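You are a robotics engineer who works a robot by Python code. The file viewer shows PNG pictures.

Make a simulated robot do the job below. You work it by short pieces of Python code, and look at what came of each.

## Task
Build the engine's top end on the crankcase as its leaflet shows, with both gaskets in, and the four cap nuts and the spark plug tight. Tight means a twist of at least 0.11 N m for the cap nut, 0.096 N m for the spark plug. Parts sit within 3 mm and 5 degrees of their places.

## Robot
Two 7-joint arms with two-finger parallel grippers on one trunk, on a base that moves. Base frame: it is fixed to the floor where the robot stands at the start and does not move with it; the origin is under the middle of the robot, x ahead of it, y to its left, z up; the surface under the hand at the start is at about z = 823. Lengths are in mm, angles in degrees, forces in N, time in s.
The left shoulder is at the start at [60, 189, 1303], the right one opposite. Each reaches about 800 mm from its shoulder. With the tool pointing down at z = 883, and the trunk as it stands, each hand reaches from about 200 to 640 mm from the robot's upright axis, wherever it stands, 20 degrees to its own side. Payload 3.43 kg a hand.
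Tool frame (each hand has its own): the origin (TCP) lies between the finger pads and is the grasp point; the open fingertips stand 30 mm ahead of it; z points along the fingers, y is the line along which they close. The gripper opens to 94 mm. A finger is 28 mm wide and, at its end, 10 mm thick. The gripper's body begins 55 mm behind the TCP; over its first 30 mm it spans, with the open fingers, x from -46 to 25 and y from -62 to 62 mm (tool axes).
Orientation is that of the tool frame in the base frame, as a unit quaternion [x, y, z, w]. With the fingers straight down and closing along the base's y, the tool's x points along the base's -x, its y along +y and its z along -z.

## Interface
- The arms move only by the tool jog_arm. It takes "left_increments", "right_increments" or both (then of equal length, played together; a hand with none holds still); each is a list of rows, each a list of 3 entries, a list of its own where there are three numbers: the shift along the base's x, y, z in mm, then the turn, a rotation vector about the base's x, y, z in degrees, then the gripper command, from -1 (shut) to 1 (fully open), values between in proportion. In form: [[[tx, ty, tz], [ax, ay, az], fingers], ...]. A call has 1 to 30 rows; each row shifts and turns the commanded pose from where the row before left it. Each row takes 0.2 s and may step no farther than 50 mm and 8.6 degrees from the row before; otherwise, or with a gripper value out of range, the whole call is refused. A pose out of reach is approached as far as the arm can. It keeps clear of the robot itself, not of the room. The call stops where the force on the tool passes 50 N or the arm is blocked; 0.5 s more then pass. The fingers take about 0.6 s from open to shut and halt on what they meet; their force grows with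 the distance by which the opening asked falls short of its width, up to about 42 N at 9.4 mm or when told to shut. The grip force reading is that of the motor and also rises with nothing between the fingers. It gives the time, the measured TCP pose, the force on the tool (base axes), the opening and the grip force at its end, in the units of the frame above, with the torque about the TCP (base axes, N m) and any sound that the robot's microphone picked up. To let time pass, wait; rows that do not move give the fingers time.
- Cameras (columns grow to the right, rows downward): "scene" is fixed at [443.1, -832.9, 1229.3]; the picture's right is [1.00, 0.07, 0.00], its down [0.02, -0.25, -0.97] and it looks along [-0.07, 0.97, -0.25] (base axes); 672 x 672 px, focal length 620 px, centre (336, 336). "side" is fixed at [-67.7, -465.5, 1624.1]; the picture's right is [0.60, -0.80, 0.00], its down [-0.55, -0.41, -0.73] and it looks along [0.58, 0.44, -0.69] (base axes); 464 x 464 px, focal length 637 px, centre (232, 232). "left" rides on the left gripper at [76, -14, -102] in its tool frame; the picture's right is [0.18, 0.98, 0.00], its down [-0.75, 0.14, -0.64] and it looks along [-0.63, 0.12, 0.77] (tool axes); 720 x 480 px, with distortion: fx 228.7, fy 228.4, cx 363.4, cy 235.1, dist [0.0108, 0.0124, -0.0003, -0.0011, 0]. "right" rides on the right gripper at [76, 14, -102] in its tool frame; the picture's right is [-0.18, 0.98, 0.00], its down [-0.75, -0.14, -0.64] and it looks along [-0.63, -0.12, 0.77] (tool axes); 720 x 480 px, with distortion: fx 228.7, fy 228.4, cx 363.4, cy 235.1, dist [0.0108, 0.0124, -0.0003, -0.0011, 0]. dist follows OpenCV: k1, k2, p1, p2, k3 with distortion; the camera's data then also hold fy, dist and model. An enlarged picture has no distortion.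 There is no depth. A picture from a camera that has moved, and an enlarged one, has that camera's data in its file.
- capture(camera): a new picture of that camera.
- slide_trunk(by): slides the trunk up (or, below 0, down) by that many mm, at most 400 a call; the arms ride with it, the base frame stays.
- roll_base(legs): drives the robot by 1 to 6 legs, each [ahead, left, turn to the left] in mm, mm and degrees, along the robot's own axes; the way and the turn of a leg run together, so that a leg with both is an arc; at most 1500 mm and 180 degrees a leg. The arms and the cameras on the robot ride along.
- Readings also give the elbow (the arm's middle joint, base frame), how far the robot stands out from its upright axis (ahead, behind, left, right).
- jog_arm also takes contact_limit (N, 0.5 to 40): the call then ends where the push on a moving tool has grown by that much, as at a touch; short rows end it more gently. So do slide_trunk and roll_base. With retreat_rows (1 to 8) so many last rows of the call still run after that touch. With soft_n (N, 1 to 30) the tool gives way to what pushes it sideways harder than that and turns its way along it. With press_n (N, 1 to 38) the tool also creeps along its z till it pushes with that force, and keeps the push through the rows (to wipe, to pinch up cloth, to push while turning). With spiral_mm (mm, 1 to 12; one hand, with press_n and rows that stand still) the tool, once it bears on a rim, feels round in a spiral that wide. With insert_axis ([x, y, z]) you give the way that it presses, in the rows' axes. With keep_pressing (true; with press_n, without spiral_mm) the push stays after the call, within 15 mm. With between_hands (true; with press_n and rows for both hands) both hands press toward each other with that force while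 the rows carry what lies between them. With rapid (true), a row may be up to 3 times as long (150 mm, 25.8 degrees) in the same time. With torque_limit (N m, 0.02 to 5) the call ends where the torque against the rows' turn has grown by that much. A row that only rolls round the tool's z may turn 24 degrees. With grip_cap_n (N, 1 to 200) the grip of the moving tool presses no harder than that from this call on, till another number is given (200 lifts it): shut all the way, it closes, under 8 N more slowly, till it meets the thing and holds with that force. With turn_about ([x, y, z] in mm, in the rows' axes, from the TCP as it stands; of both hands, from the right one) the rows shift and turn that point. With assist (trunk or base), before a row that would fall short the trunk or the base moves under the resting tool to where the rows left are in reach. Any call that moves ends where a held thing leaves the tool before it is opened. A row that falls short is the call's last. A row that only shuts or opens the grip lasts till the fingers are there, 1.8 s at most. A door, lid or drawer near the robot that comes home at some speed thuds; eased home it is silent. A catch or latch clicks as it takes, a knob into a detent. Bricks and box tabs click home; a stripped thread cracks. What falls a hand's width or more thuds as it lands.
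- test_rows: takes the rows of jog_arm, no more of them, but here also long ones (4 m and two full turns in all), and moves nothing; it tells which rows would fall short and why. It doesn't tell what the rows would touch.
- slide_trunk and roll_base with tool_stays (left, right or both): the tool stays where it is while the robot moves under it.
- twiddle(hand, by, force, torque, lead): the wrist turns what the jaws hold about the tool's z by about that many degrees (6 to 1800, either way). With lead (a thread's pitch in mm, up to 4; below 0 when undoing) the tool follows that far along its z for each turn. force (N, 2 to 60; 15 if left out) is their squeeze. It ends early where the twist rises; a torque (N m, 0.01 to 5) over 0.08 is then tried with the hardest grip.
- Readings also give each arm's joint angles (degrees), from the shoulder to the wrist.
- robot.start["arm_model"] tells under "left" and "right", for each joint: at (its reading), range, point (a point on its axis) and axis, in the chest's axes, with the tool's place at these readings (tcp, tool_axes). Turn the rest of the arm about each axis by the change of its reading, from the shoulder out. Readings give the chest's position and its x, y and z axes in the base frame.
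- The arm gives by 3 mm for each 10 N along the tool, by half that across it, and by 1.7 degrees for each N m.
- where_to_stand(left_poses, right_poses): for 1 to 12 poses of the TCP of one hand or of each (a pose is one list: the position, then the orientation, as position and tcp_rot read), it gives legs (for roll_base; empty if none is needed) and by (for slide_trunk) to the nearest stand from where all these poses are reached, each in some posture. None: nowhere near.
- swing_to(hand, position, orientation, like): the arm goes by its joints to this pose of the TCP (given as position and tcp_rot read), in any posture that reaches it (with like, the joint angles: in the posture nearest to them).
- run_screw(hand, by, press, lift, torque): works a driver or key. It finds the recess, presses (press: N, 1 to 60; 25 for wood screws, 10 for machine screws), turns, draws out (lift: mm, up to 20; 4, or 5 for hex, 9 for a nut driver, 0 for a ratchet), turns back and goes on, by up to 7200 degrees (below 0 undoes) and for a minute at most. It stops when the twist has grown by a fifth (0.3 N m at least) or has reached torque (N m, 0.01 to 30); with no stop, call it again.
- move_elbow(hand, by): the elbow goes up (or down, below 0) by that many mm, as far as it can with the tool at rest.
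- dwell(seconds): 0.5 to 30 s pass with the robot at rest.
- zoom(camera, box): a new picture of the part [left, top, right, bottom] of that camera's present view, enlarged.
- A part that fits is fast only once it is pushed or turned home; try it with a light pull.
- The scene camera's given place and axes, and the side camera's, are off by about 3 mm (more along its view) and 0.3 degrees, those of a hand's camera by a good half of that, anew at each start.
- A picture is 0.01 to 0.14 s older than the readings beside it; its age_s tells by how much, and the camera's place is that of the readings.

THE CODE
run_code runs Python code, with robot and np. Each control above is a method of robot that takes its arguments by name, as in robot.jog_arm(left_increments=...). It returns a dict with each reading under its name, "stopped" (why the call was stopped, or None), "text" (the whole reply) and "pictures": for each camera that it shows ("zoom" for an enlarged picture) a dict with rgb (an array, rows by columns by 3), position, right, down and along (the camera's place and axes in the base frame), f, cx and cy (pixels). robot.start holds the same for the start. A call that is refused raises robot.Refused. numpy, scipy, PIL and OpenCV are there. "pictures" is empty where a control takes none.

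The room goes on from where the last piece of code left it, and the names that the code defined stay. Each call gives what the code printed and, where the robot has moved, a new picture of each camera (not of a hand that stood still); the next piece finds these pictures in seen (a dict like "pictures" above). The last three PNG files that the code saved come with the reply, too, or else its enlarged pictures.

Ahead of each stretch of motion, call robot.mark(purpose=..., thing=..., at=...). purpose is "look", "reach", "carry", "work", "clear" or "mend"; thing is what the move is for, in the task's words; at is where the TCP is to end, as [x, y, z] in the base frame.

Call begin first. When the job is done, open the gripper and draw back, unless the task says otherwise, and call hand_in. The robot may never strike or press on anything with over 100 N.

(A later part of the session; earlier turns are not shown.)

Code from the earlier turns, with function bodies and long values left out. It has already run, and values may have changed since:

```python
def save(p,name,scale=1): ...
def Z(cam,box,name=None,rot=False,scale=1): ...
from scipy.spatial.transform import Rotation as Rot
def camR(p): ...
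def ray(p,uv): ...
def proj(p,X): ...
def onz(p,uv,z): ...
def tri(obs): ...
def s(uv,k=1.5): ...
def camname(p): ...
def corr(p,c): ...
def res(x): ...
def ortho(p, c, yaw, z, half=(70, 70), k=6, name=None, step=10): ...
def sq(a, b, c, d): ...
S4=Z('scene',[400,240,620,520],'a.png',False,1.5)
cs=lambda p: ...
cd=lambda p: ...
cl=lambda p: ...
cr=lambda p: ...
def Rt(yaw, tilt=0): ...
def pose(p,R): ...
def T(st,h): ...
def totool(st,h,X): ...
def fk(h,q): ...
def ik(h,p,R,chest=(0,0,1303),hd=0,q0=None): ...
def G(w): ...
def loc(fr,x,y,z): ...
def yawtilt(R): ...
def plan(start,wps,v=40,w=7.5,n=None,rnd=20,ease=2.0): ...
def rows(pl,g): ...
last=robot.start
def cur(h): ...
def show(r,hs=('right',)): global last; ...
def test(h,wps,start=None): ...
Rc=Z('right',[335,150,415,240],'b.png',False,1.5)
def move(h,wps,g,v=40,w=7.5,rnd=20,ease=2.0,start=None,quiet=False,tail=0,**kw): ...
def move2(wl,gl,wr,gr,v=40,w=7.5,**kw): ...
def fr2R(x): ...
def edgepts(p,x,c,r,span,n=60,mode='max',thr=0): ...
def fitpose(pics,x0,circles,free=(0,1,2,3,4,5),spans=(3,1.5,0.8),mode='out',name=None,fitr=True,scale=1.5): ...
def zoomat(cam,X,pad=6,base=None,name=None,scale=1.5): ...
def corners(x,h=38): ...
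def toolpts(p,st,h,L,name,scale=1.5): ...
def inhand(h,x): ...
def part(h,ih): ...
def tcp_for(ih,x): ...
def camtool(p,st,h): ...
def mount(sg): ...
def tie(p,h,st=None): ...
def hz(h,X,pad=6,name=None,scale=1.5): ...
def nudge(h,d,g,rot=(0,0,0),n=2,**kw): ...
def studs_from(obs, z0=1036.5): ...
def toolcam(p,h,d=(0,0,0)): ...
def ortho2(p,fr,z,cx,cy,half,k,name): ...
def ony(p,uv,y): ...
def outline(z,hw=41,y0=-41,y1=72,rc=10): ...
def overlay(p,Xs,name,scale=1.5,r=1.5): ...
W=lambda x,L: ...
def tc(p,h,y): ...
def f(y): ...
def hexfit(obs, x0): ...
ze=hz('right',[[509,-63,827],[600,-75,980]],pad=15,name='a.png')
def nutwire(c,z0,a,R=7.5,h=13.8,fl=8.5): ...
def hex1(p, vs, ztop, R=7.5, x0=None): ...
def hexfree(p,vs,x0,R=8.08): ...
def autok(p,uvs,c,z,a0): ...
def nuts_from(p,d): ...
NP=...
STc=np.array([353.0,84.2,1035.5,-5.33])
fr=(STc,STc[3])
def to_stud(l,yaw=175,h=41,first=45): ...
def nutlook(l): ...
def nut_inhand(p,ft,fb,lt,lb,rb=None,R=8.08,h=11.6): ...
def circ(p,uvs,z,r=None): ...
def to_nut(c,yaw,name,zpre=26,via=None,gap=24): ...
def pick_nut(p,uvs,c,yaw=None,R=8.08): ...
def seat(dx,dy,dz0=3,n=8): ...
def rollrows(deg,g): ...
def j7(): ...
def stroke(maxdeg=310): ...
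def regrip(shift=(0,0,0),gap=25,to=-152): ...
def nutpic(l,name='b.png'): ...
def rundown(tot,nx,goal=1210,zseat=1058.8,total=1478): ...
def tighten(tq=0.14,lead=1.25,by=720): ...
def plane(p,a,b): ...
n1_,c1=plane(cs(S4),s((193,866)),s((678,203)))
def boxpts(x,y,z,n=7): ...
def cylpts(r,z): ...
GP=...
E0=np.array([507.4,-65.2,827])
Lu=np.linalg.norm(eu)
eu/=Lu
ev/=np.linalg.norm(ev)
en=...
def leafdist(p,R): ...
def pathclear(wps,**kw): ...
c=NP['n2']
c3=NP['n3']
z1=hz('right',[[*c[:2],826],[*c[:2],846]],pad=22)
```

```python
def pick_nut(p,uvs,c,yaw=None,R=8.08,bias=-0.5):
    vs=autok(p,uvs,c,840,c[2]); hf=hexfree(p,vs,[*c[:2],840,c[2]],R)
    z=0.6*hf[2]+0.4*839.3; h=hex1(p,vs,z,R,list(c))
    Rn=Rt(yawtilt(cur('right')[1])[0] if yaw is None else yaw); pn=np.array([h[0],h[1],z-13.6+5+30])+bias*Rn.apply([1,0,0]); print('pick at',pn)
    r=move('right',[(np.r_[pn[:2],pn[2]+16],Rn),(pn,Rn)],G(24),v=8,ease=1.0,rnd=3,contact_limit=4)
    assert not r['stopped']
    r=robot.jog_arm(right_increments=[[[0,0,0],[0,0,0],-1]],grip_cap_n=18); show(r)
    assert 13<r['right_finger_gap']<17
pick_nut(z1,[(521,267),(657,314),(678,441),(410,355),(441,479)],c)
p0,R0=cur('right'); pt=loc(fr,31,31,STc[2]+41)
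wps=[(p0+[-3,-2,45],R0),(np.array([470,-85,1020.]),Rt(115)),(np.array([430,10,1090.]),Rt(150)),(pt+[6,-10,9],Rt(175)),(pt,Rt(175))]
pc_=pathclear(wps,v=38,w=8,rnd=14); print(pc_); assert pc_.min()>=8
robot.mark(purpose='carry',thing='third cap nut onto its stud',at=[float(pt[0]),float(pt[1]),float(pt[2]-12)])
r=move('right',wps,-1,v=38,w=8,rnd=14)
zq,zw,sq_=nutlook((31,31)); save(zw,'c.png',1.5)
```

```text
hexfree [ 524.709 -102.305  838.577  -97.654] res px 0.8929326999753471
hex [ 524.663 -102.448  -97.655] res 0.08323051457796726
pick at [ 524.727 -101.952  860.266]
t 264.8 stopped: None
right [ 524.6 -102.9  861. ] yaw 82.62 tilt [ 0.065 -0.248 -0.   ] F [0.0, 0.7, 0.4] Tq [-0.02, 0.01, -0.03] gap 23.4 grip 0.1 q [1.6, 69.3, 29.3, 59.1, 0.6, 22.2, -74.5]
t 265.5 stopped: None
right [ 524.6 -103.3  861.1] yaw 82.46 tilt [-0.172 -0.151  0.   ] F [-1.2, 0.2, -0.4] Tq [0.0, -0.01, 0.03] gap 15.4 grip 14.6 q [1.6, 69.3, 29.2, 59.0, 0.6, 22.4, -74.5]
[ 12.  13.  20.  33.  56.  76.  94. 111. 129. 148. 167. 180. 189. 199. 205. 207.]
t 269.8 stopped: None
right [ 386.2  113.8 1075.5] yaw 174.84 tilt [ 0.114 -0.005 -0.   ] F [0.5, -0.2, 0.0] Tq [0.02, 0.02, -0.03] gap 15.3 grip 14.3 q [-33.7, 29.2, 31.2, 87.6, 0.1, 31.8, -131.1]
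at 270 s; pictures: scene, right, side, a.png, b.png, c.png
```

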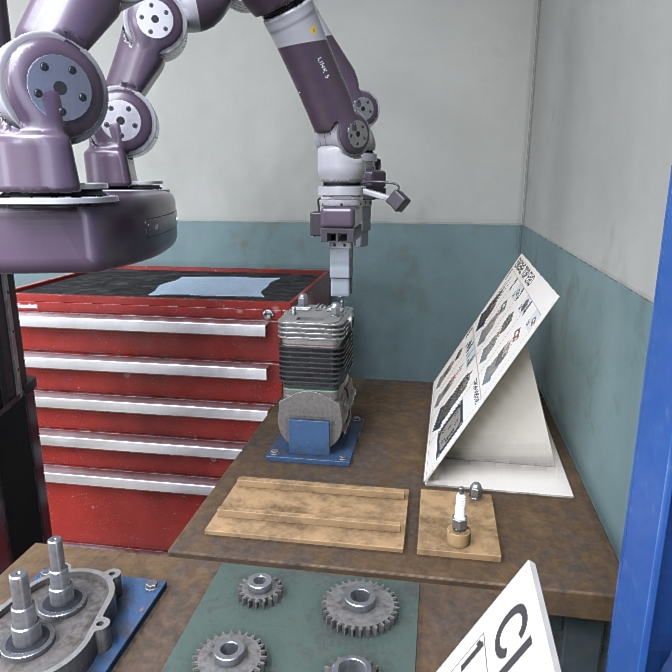

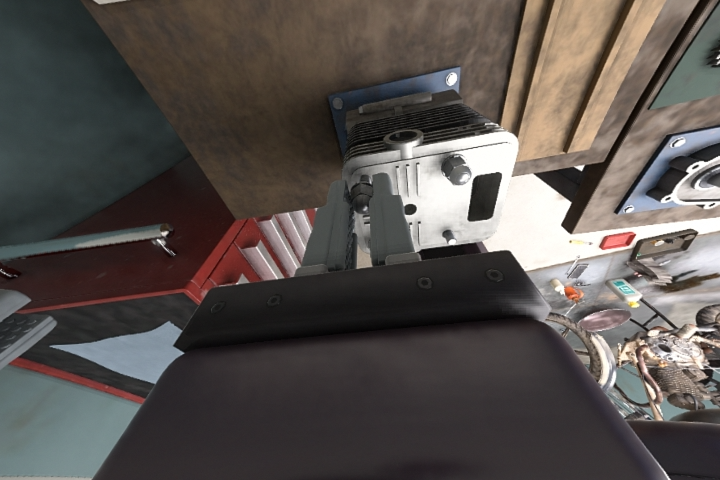

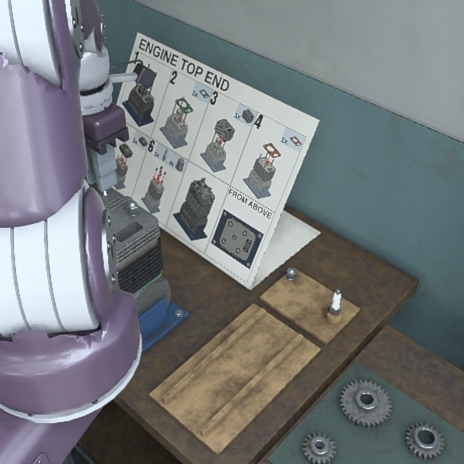

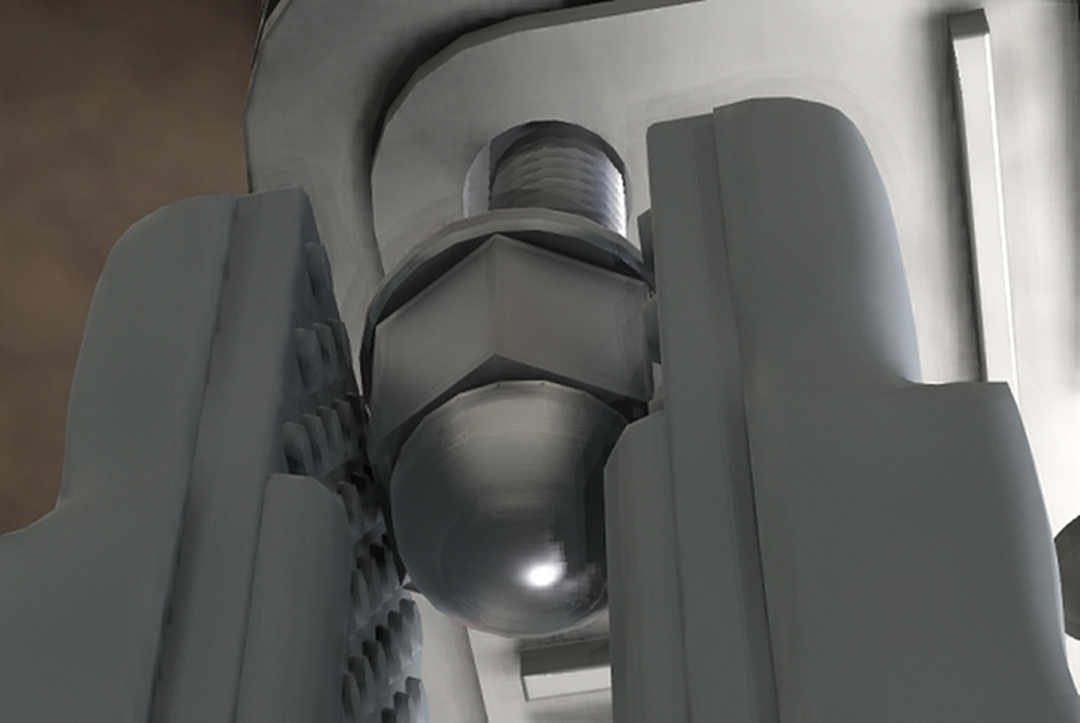

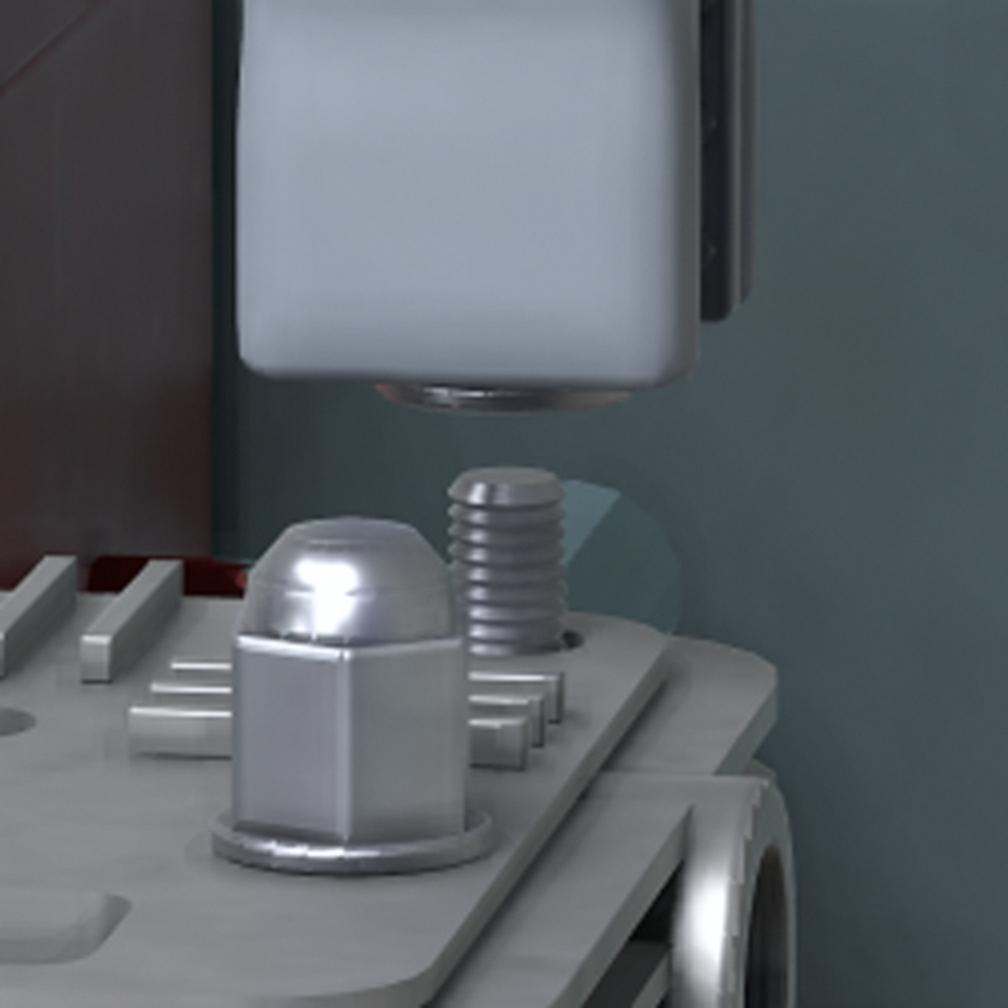

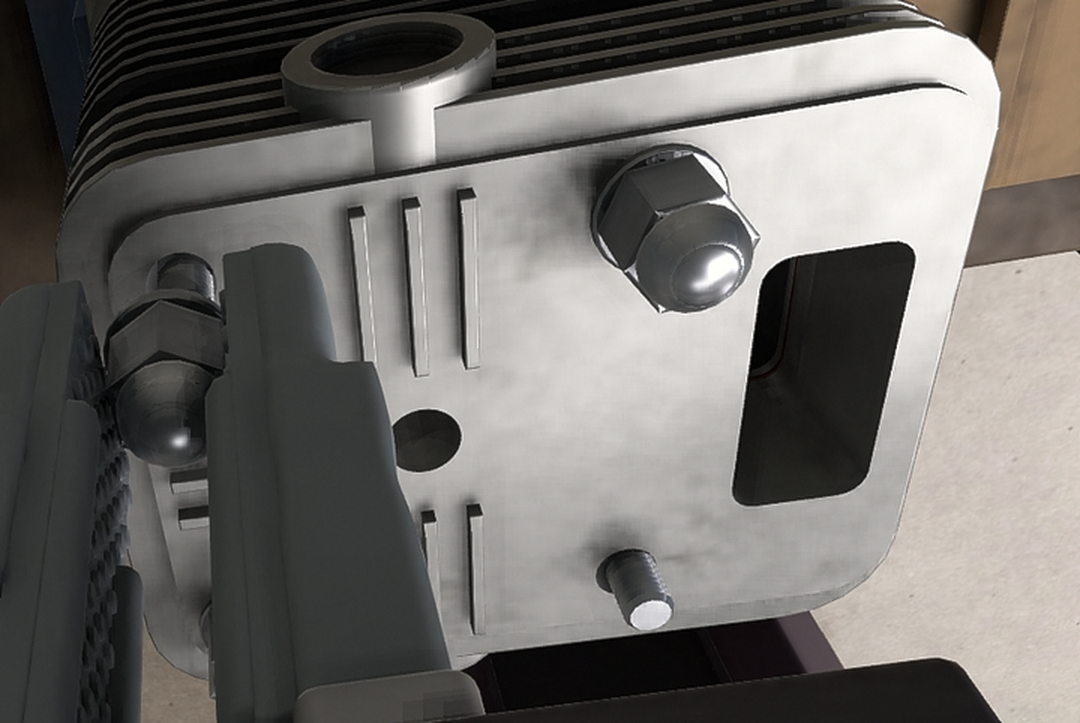

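```python
ni=nut_inhand(zq,(495,355),(498,235),(369,451),(377,327),(646,283))
p,R=cur('right'); zt=1023.6
sy=(onz(zq,s((490,200)),zt+1)+onz(zq,s((626,200)),zt+1))/2; print(sy,circ(zq,[(462,200),(470,163),(494,137),(540,120),(585,128),(614,152),(627,180)],zt))
nc=p+R.apply([ni[0],ni[1],35]); print('nut',nc)
dy=sy[1]-nc[1]; print(dy)
assert abs(dy)<2.5
r=seat(0.3,0.85*dy,dz0=2.5,n=9)
z_set=cur('right')[0][2]
assert r['stopped'] and z_set<1069
robot.mark(purpose='work',thing='screw the third cap nut tight',at=[387.,112.,1060.])
tot,r=stroke(); print(tot)
nutpic((31,31),'a.png');
```

```text
nut in tool [-0.295  0.049 21.862  0.34  12.135] res 0.861904201332262
[ 386.765  111.801 1024.6  ] (array([386.587, 112.568,   4.718]), np.float64(0.03844527149786625))
nut [ 385.905  113.848 1040.5  ]
-2.0475400113092235
t 272.1 stopped: stopped in row 9 (right hand): the force on the tool changed by as much as was asked; the commanded pose now lies on the row's line, as far along as the tool got
right [ 386.4  111.5 1063.9] yaw 174.96 tilt [ 0.114 -0.005 -0.   ] F [0.3, -0.4, -1.0] Tq [0.09, -0.05, 0.03] gap 15.3 grip 16.8 q [-33.5, 30.5, 31.8, 87.2, 0.1, 30.4, -131.3]
t 275.4 stopped: None
right [ 386.3  111.3 1064.5] yaw -114.65 tilt [0.096 0.062 0.   ] F [0.7, 0.3, 3.3] Tq [0.03, 0.01, 0.04] gap 15.3 grip 16.2 q [-33.4, 30.6, 32.0, 86.8, 0.1, 30.6, 158.0]
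289.3
at 275 s; pictures: scene, right, side, a.png
```

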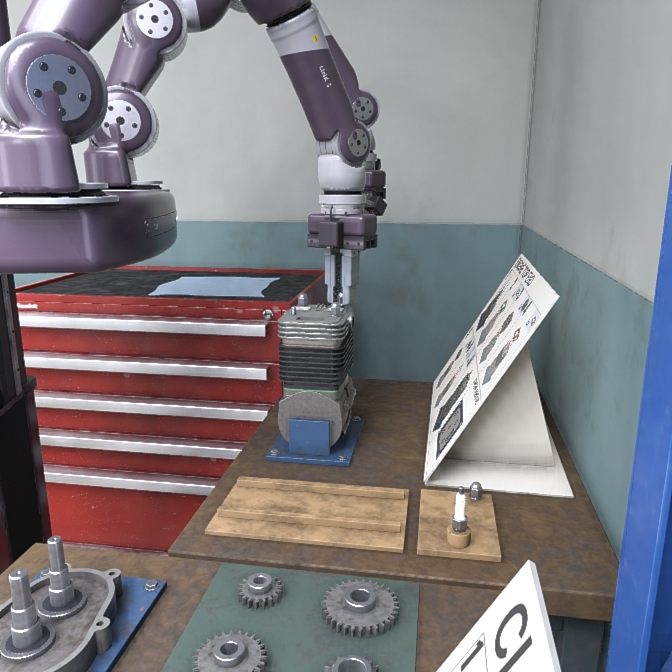

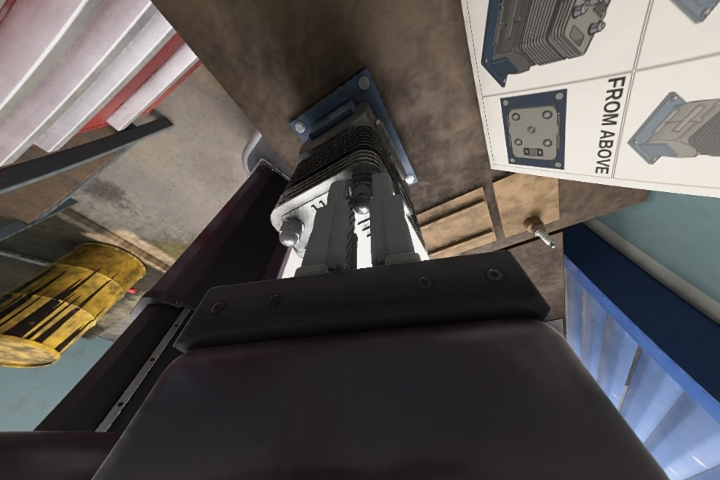

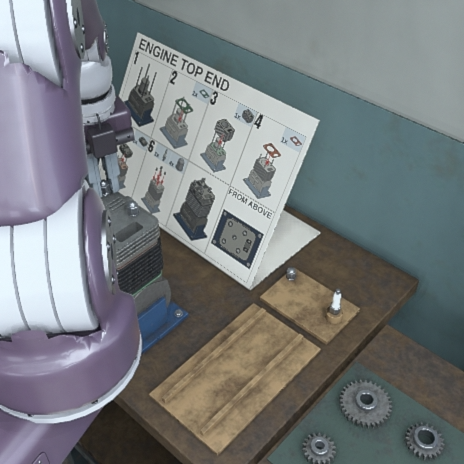

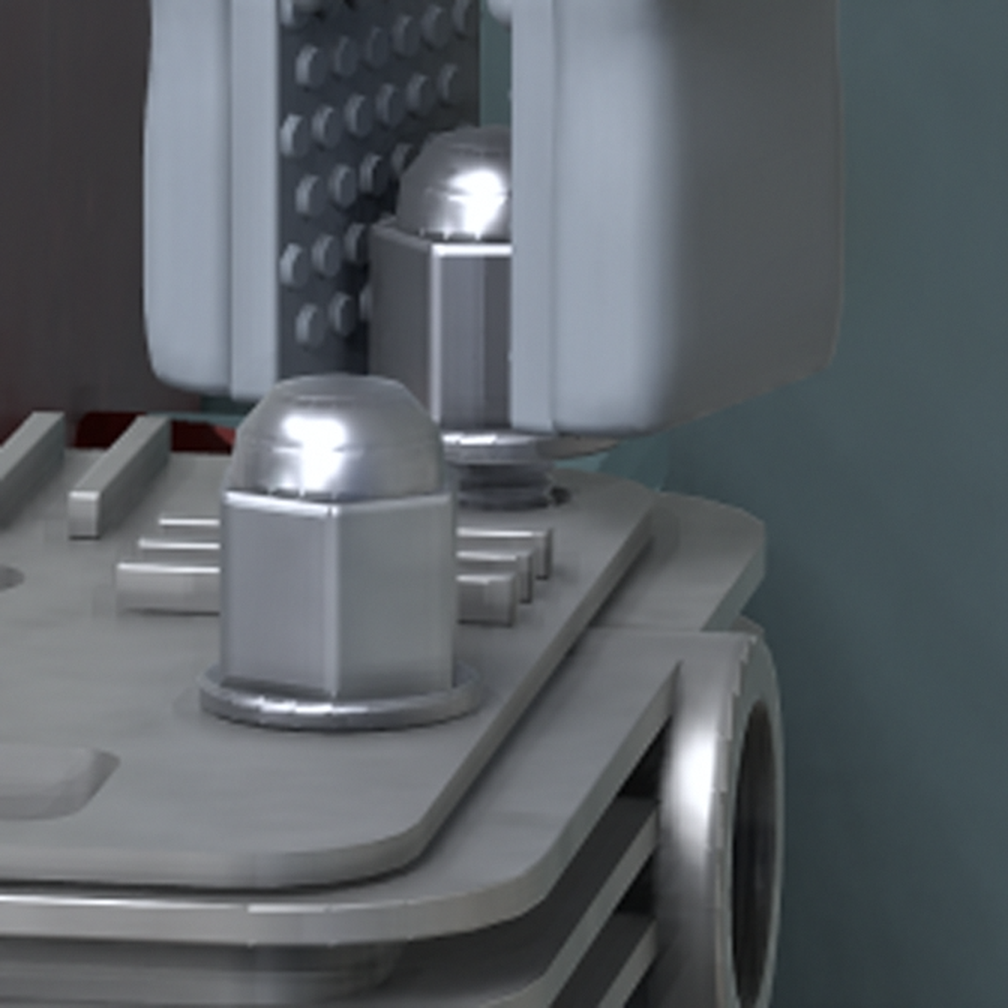

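```python
tot=rundown(tot,-0.2,zseat=1059.5); print(tot)
nutpic((31,31),'a.png');
assert not last['stopped']
r=tighten()
nutpic((31,31),'b.png');
```

```text
t 280.1 stopped: None
right [ 385.5  111.4 1063.5] yaw -164.26 tilt [0.113 0.016 0.   ] F [0.9, 0.5, 0.2] Tq [0.03, 0.0, -0.02] gap 14.8 grip 15.4 q [-33.4, 30.4, 32.3, 86.9, 0.2, 30.1, -152.4]
t 283.6 stopped: None
right [ 386.9  111.6 1061.7] yaw -114.75 tilt [0.131 0.22  0.   ] F [2.3, 0.1, 2.2] Tq [0.02, -0.04, 0.03] gap 14.1 grip 16.4 q [-33.4, 30.4, 32.6, 86.8, 0.3, 29.9, 158.0]
t 288.4 stopped: None
right [ 386.6  111.9 1061.6] yaw -164.48 tilt [0.212 0.144 0.   ] F [-0.7, 1.9, 3.2] Tq [0.04, 0.0, -0.01] gap 13.6 grip 16.4 q [-33.4, 30.4, 32.7, 86.8, 0.2, 29.7, -152.2]
t 291.9 stopped: None
right [ 385.8  112.4 1060. ] yaw -114.65 tilt [ 0.158 -0.035 -0.   ] F [1.3, 0.6, 2.3] Tq [0.02, 0.02, -0.03] gap 13.5 grip 16.8 q [-33.3, 30.7, 32.8, 86.2, 0.4, 30.3, 157.7]
t 296.4 stopped: None
right [ 386.   110.9 1060. ] yaw -164.71 tilt [0. 0. 0.] F [-0.1, 0.2, 0.6] Tq [0.02, 0.01, -0.04] gap 14.5 grip 15.3 q [-33.5, 30.5, 32.9, 86.5, 0.0, 29.9, -151.5]
t 299.7 stopped: None
right [ 387.3  111.3 1059.6] yaw -105.53 tilt [0.022 0.161 0.   ] F [0.7, 0.7, 2.9] Tq [0.02, -0.05, 0.0] gap 13.7 grip 16.4 q [-33.3, 30.6, 33.1, 86.3, 0.3, 29.8, 148.8]
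1210.0
t 329.2 stopped: the twist at the wrist rose to the torque asked for
right [ 387.7  112.3 1060. ] yaw 37.92 tilt [0.108 0.037 0.   ] F [-0.7, 0.0, 0.6] Tq [0.03, -0.01, 0.03] gap 22.6 grip 0.0 q [-33.4, 30.6, 33.2, 85.9, 0.1, 30.1, 5.5]
['fingers rolled: 234.0', 'strokes: 4']
at 329 s; pictures: scene, right, side, a.png, b.png
```

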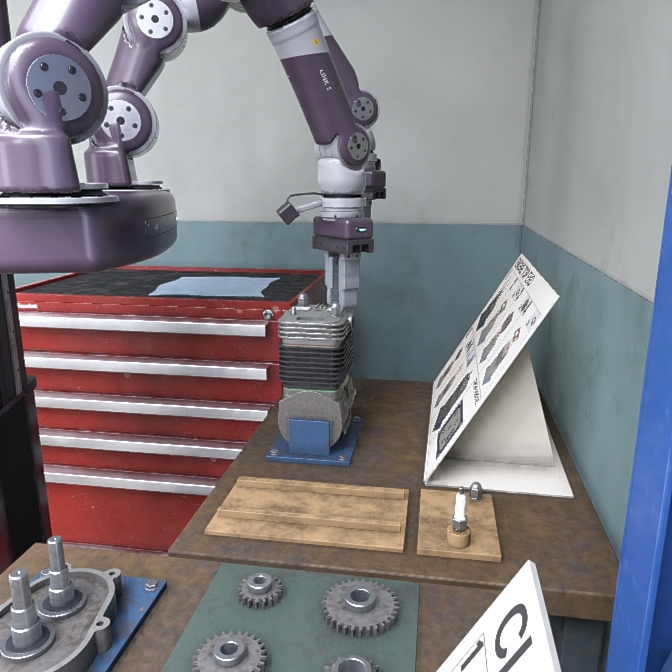

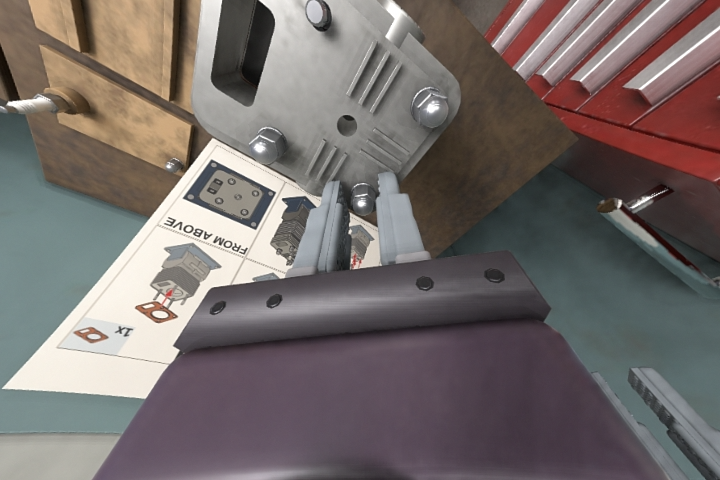

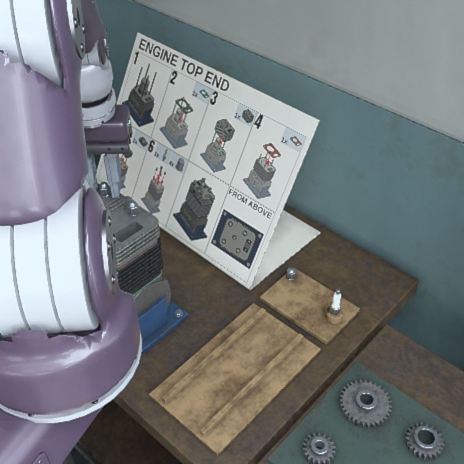

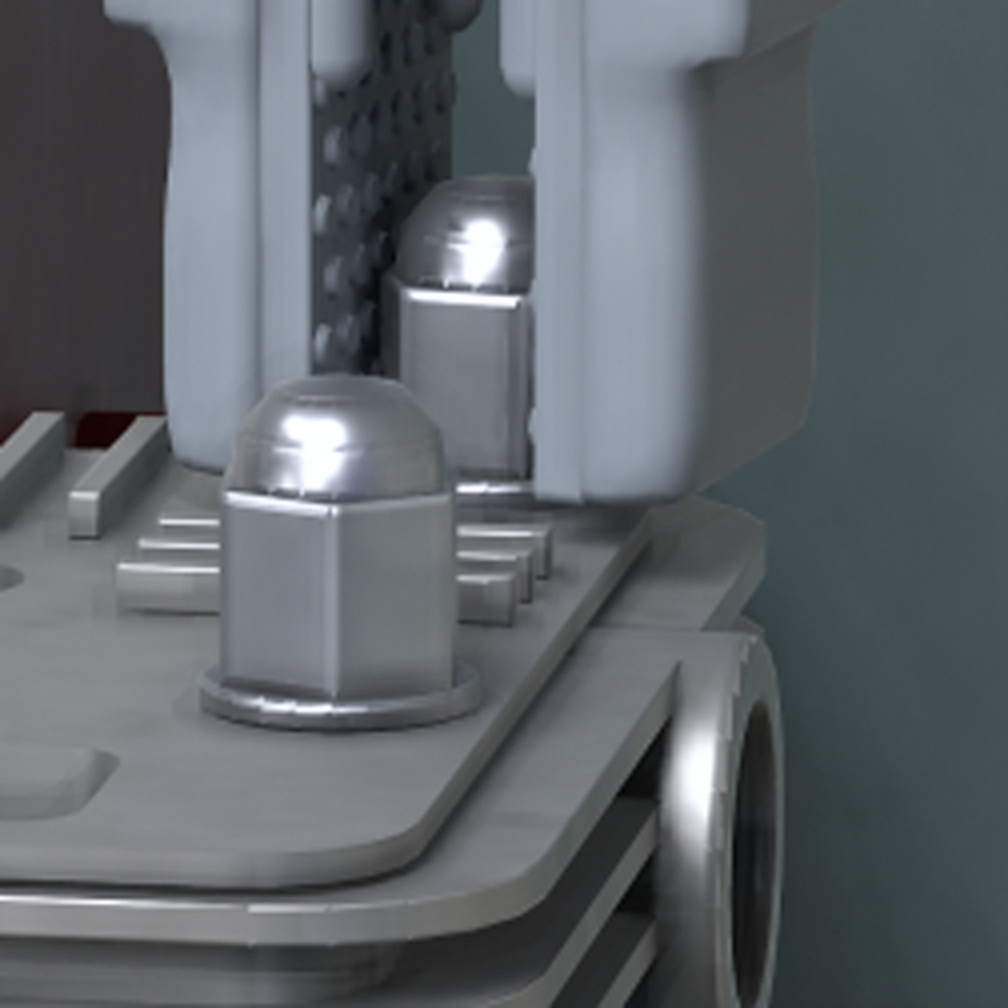

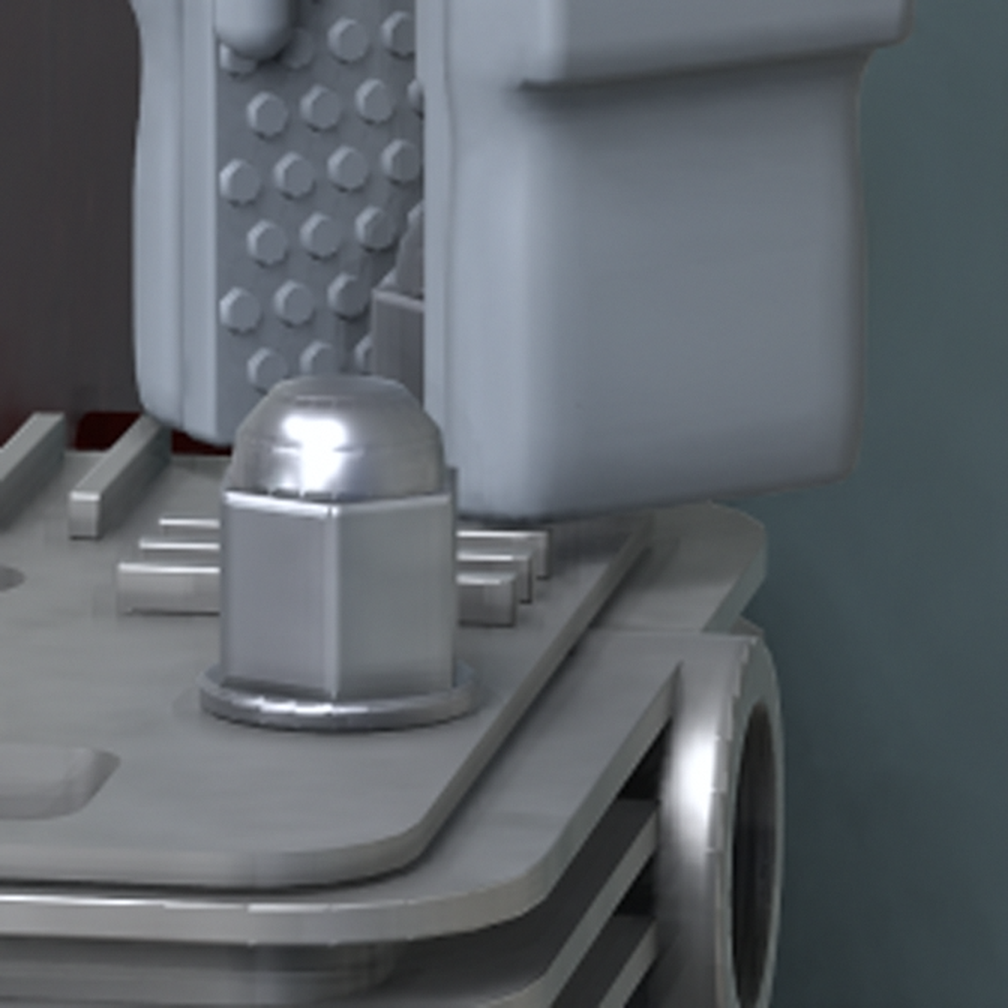

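```python
c=NP['n3']; Rn=Rt(95,-18); ax=Rn.apply([0,0,1]); print(ax)
pn=np.array([c[0],c[1],832.3])-30*ax
p0,R0=cur('right')
wps=[(np.r_[p0[:2],1092.],R0),(np.array([440,-30,1088.]),Rt(60,-3)),(pn-95*ax+[-25,-5,0],Rt(92,-16)),(pn-24*ax,Rn)]
pc_=pathclear(wps,v=40,w=8,rnd=10); print(pc_,leafdist(pn,Rn))
rr=rows(plan(cur('right'),wps,v=40,w=8,rnd=10),G(24)); t=robot.test_rows(right_increments=rr)['text']; print(t)
assert pc_.min()>=10 and 'every' in t
robot.mark(purpose='reach',thing='fourth cap nut',at=[float(v) for v in pn])
r=robot.jog_arm(right_increments=rr); show(r)
z1=hz('right',[[*c[:2],826],[*c[:2],846]],pad=22); overlay(z1,[nutwire(c[:2],826.2,c[2],8.08)],'a.png')
zoomat('side',[[520,-200,830],[640,-70,1000]],name='b.png');
```

```text
[-0.027  0.308 -0.951]
[204. 211. 195. 179. 163. 142. 110.  79.  52.  39.  48.  36.  21.  18.] 13.59658714295532
every row is in reach
t 333.4 stopped: None
right [ 571.2 -120.9  880.9] yaw 95.18 tilt [ -0.074 -18.168   0.012] F [-0.1, -0.4, -0.2] Tq [0.0, 0.01, 0.02] gap 23.5 grip 0.1 q [12.1, 74.1, 29.0, 41.9, 28.2, 40.8, -119.6]
at 333 s; pictures: scene, right, side, a.png, b.png
```

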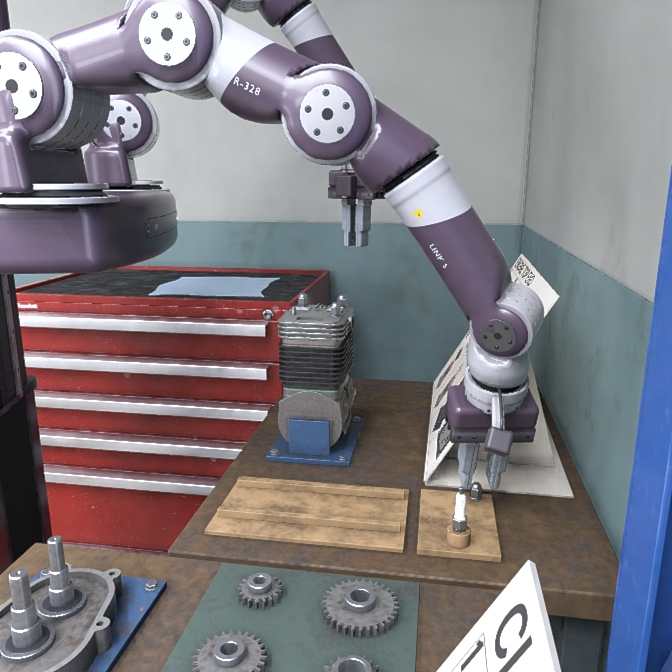

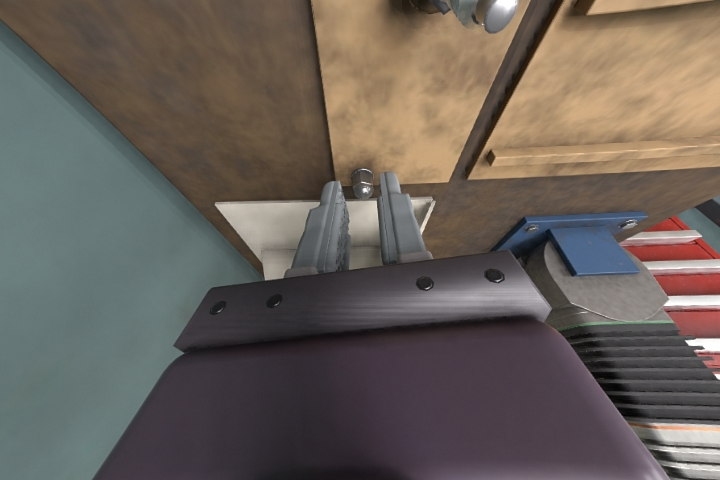

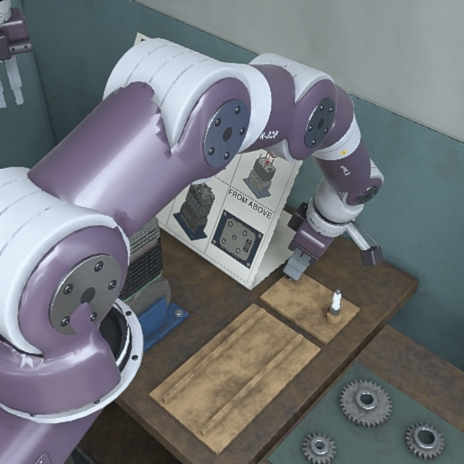

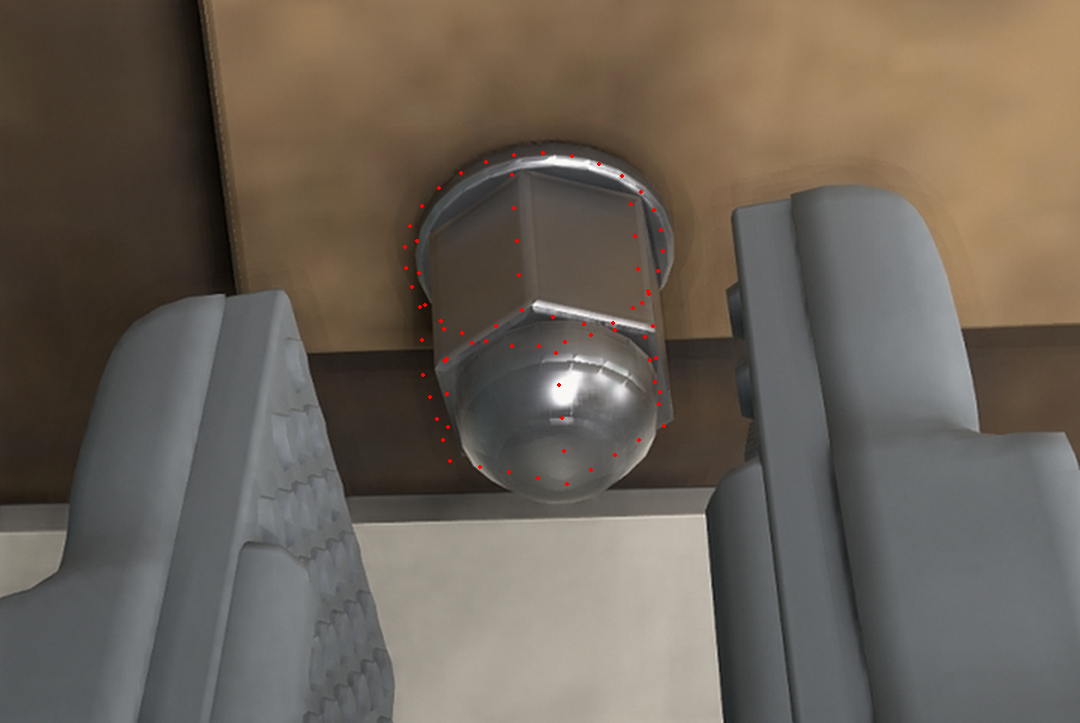

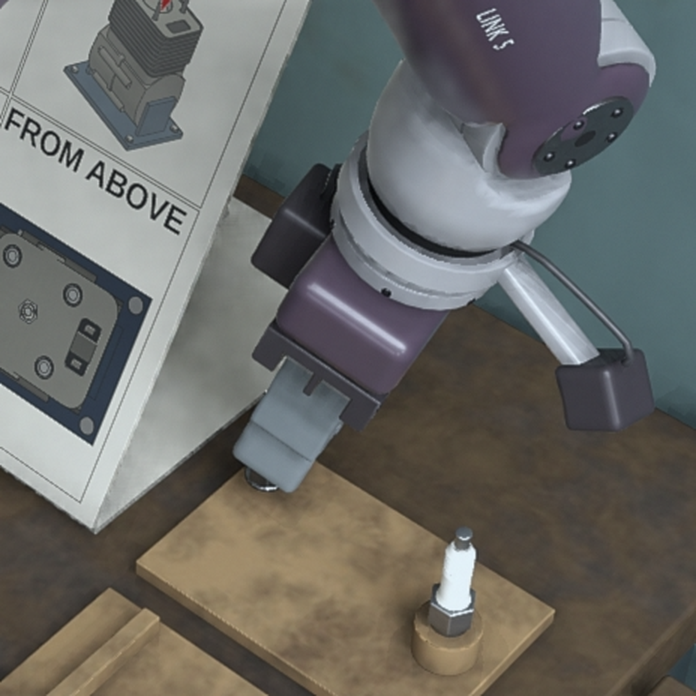

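```python
vs=autok(z1,[(533,302),(657,327),(435,367),(673,419)],c,840,c[2]); hf=hexfree(z1,vs,[*c[:2],840,c[2]])
z=0.5*hf[2]+0.5*839.1; h=hex1(z1,vs,z,8.08,list(c))
pn=np.array([h[0],h[1],z-13.6+6.5])-30*ax
r=move('right',[(pn-15*ax,Rn),(pn,Rn)],G(24),v=8,ease=1.0,rnd=3,contact_limit=4)
assert not r['stopped']
r=robot.jog_arm(right_increments=[[[0,0,0],[0,0,0],-1]],grip_cap_n=18); show(r)
assert 13<r['right_finger_gap']<17
z1=hz('right',[[*c[:2],826],[*c[:2],846]],pad=22,name='c.png')
p0,R0=cur('right'); pt=loc(fr,-31,-31,STc[2]+5.5+6.5)-30*ax
wps=[(p0-40*ax,R0),(np.array([500,-150,990.]),R0),(np.array([375,-35,1088.]),R0),(pt+[5,-10,9],R0),(pt,R0)]
pc_=pathclear(wps,v=38,w=8,rnd=14); print(pc_)
rr=rows(plan(cur('right'),wps,v=38,w=8,rnd=14),-1); t=robot.test_rows(right_increments=rr)['text']; print(t)
assert pc_.min()>=10 and 'every' in t
robot.mark(purpose='carry',thing='fourth cap nut onto its stud',at=[float(pt[0]),float(pt[1]),float(pt[2]-12)])
r=robot.jog_arm(right_increments=rr); show(r)
nb=cur('right')[0]+30*ax
zq=hz('right',[nb+[0,0,14],loc(fr,-31,-31,1024)],pad=16,name='a.png')
sq_=zoomat('scene',[nb+[-22,0,15],nb+[22,0,-28]],pad=2,name='b.png')
```

```text
hexfree [ 569.752 -104.096  839.312  -84.98 ] res px 1.4879803965536382
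hex [ 569.752 -103.981  -84.905] res 0.18446344631890366
t 334.9 stopped: None
right [ 569.9 -113.8  861.5] yaw 95.01 tilt [ -0.023 -18.085   0.004] F [0.3, -0.1, 0.5] Tq [0.01, 0.02, -0.02] gap 23.5 grip 0.1 q [11.2, 78.6, 27.4, 39.0, 28.4, 40.6, -118.9]
t 335.6 stopped: None
right [ 570.3 -114.9  862.1] yaw 95.12 tilt [  0.319 -18.07   -0.051] F [0.3, 0.1, 0.1] Tq [0.01, -0.01, 0.03] gap 15.4 grip 15.4 q [11.3, 78.1, 27.9, 39.3, 28.8, 40.1, -119.4]
[ 16.  23.  39.  47.  69.  87. 111. 136. 166. 198. 223. 244. 256. 258.]
every row is in reach
t 338.8 stopped: None
right [ 320.8   49.3 1077.4] yaw 94.90 tilt [  0.115 -17.907  -0.018] F [-0.9, 0.1, 0.3] Tq [0.0, 0.01, -0.03] gap 15.4 grip 14.8 q [-23.2, -0.6, 60.3, 100.3, 55.7, 19.2, -114.6]
at 339 s; pictures: scene, right, side, c.png, a.png, b.png
```

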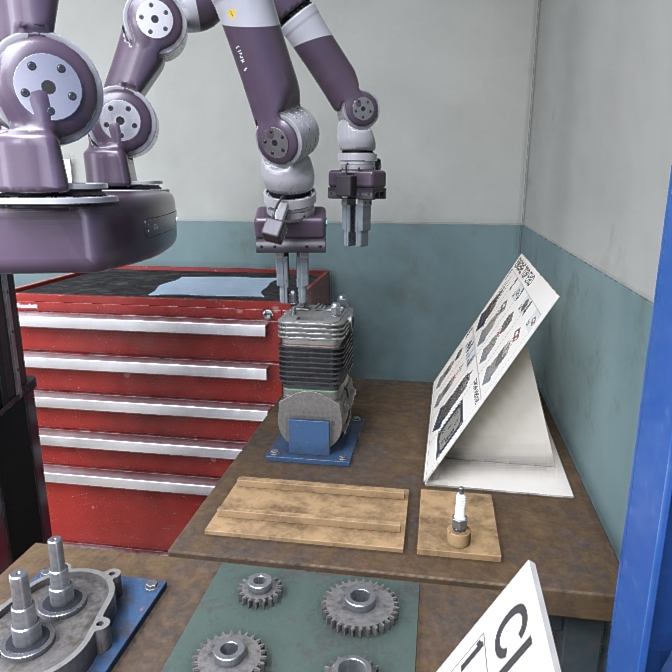

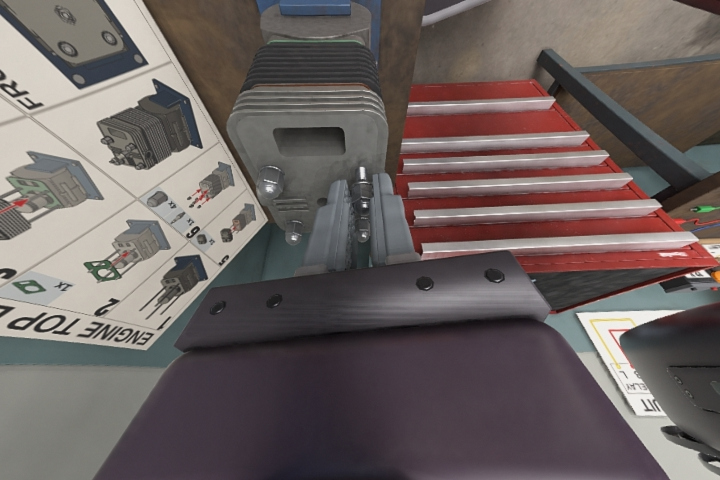

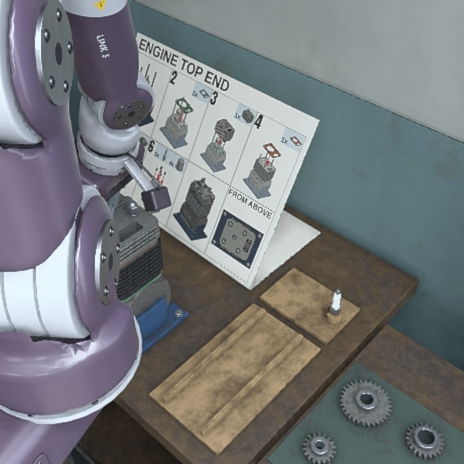

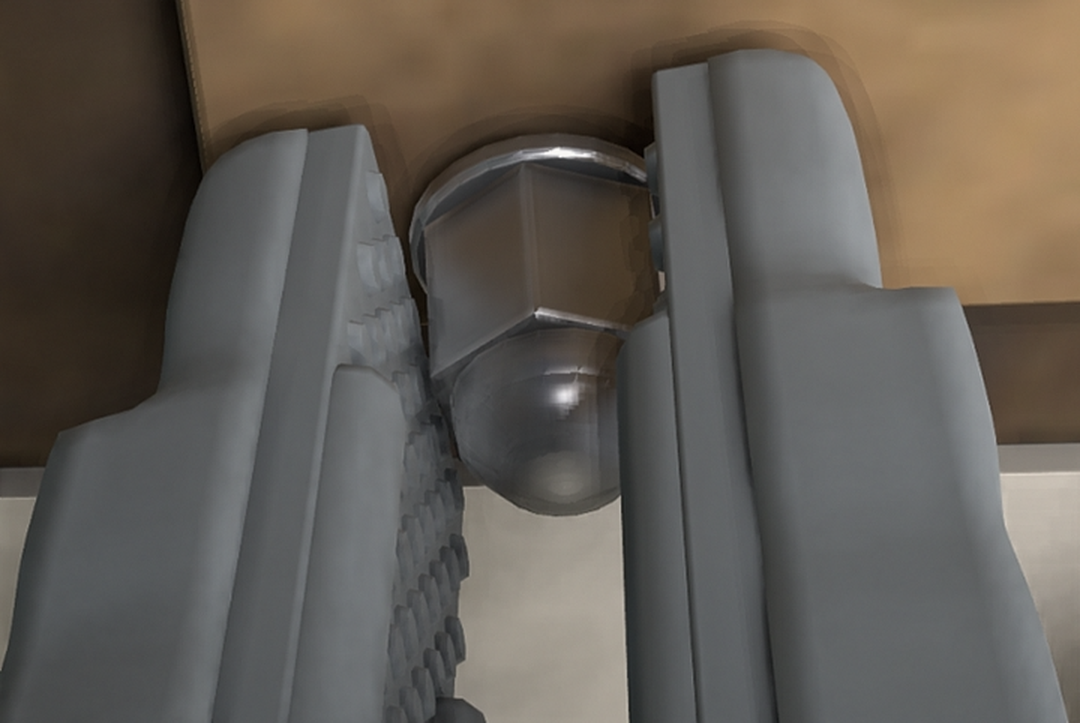

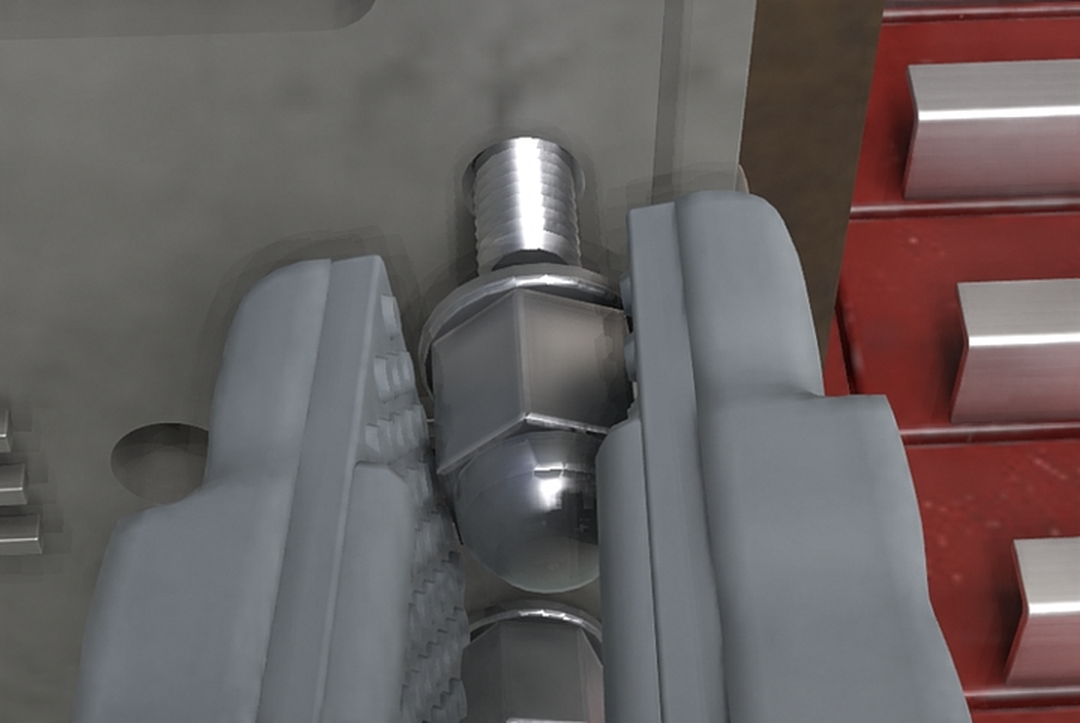

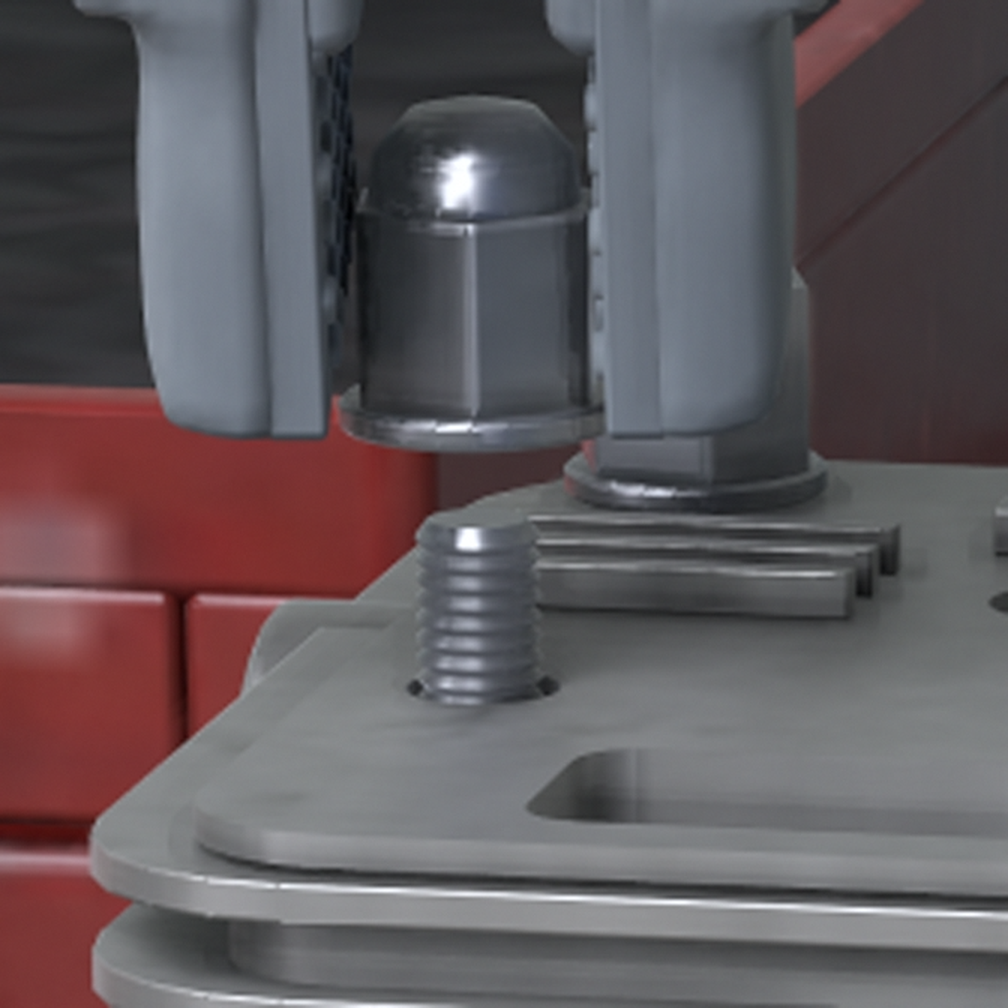

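```python
q=cs(sq_)
Nf=tri([(q,s((476,452))),(zq,s((524,264)))]); Sf=tri([(q,s((477,524))),(zq,s((523,251)))]); Hf=tri([(q,s((483,705))),(zq,s((521,137)))])
print(Nf,Sf,Hf)
print('nut y',Nf[0][1]+8.5,'stud y',Sf[0][1]+3.1,'hole y',Hf[0][1]+4.72,'gap',Nf[0][2]-Sf[0][2])
print('x',ony(q,s((475,415)),Nf[0][1]+8.5),ony(q,s((478,560)),Sf[0][1]+3.1))
```

```text
(array([ 320.405,   50.788, 1042.107]), array([0.481, 0.481])) (array([ 320.245,   54.352, 1036.989]), array([0.128, 0.128])) (array([ 320.131,   53.851, 1025.734]), array([0.492, 0.492]))
nut y 59.28795564025703 stud y 57.4515104181342 hole y 58.57122281382364 gap 5.117744710854367
x [ 319.677   59.288 1042.779] [ 319.964   57.452 1034.118]
at 339 s; pictures: none, as the robot has not moved
```

```python
z0=cur('right')[0][2]
r=seat(0.2,-1.4,dz0=2.5,n=9); print(z0-cur('right')[0][2])
nutpic((-31,-31),'b.png');
zq=hz('right',[cur('right')[0]+30*ax+[0,0,14],loc(fr,-31,-31,1024)],pad=16,name='a.png')
```

```text
t 340.9 stopped: stopped in row 8 (right hand): the force on the tool changed by as much as was asked; the commanded pose now lies on the row's line, as far along as the tool got
right [ 320.2   48.5 1065.9] yaw 95.01 tilt [ -0.03  -17.925   0.005] F [0.8, -0.9, 0.0] Tq [-0.05, 0.01, 0.03] gap 15.4 grip 14.7 q [-23.1, -0.4, 63.5, 97.8, 57.7, 18.7, -116.8]
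11.5
at 341 s; pictures: scene, right, side, b.png, a.png
```

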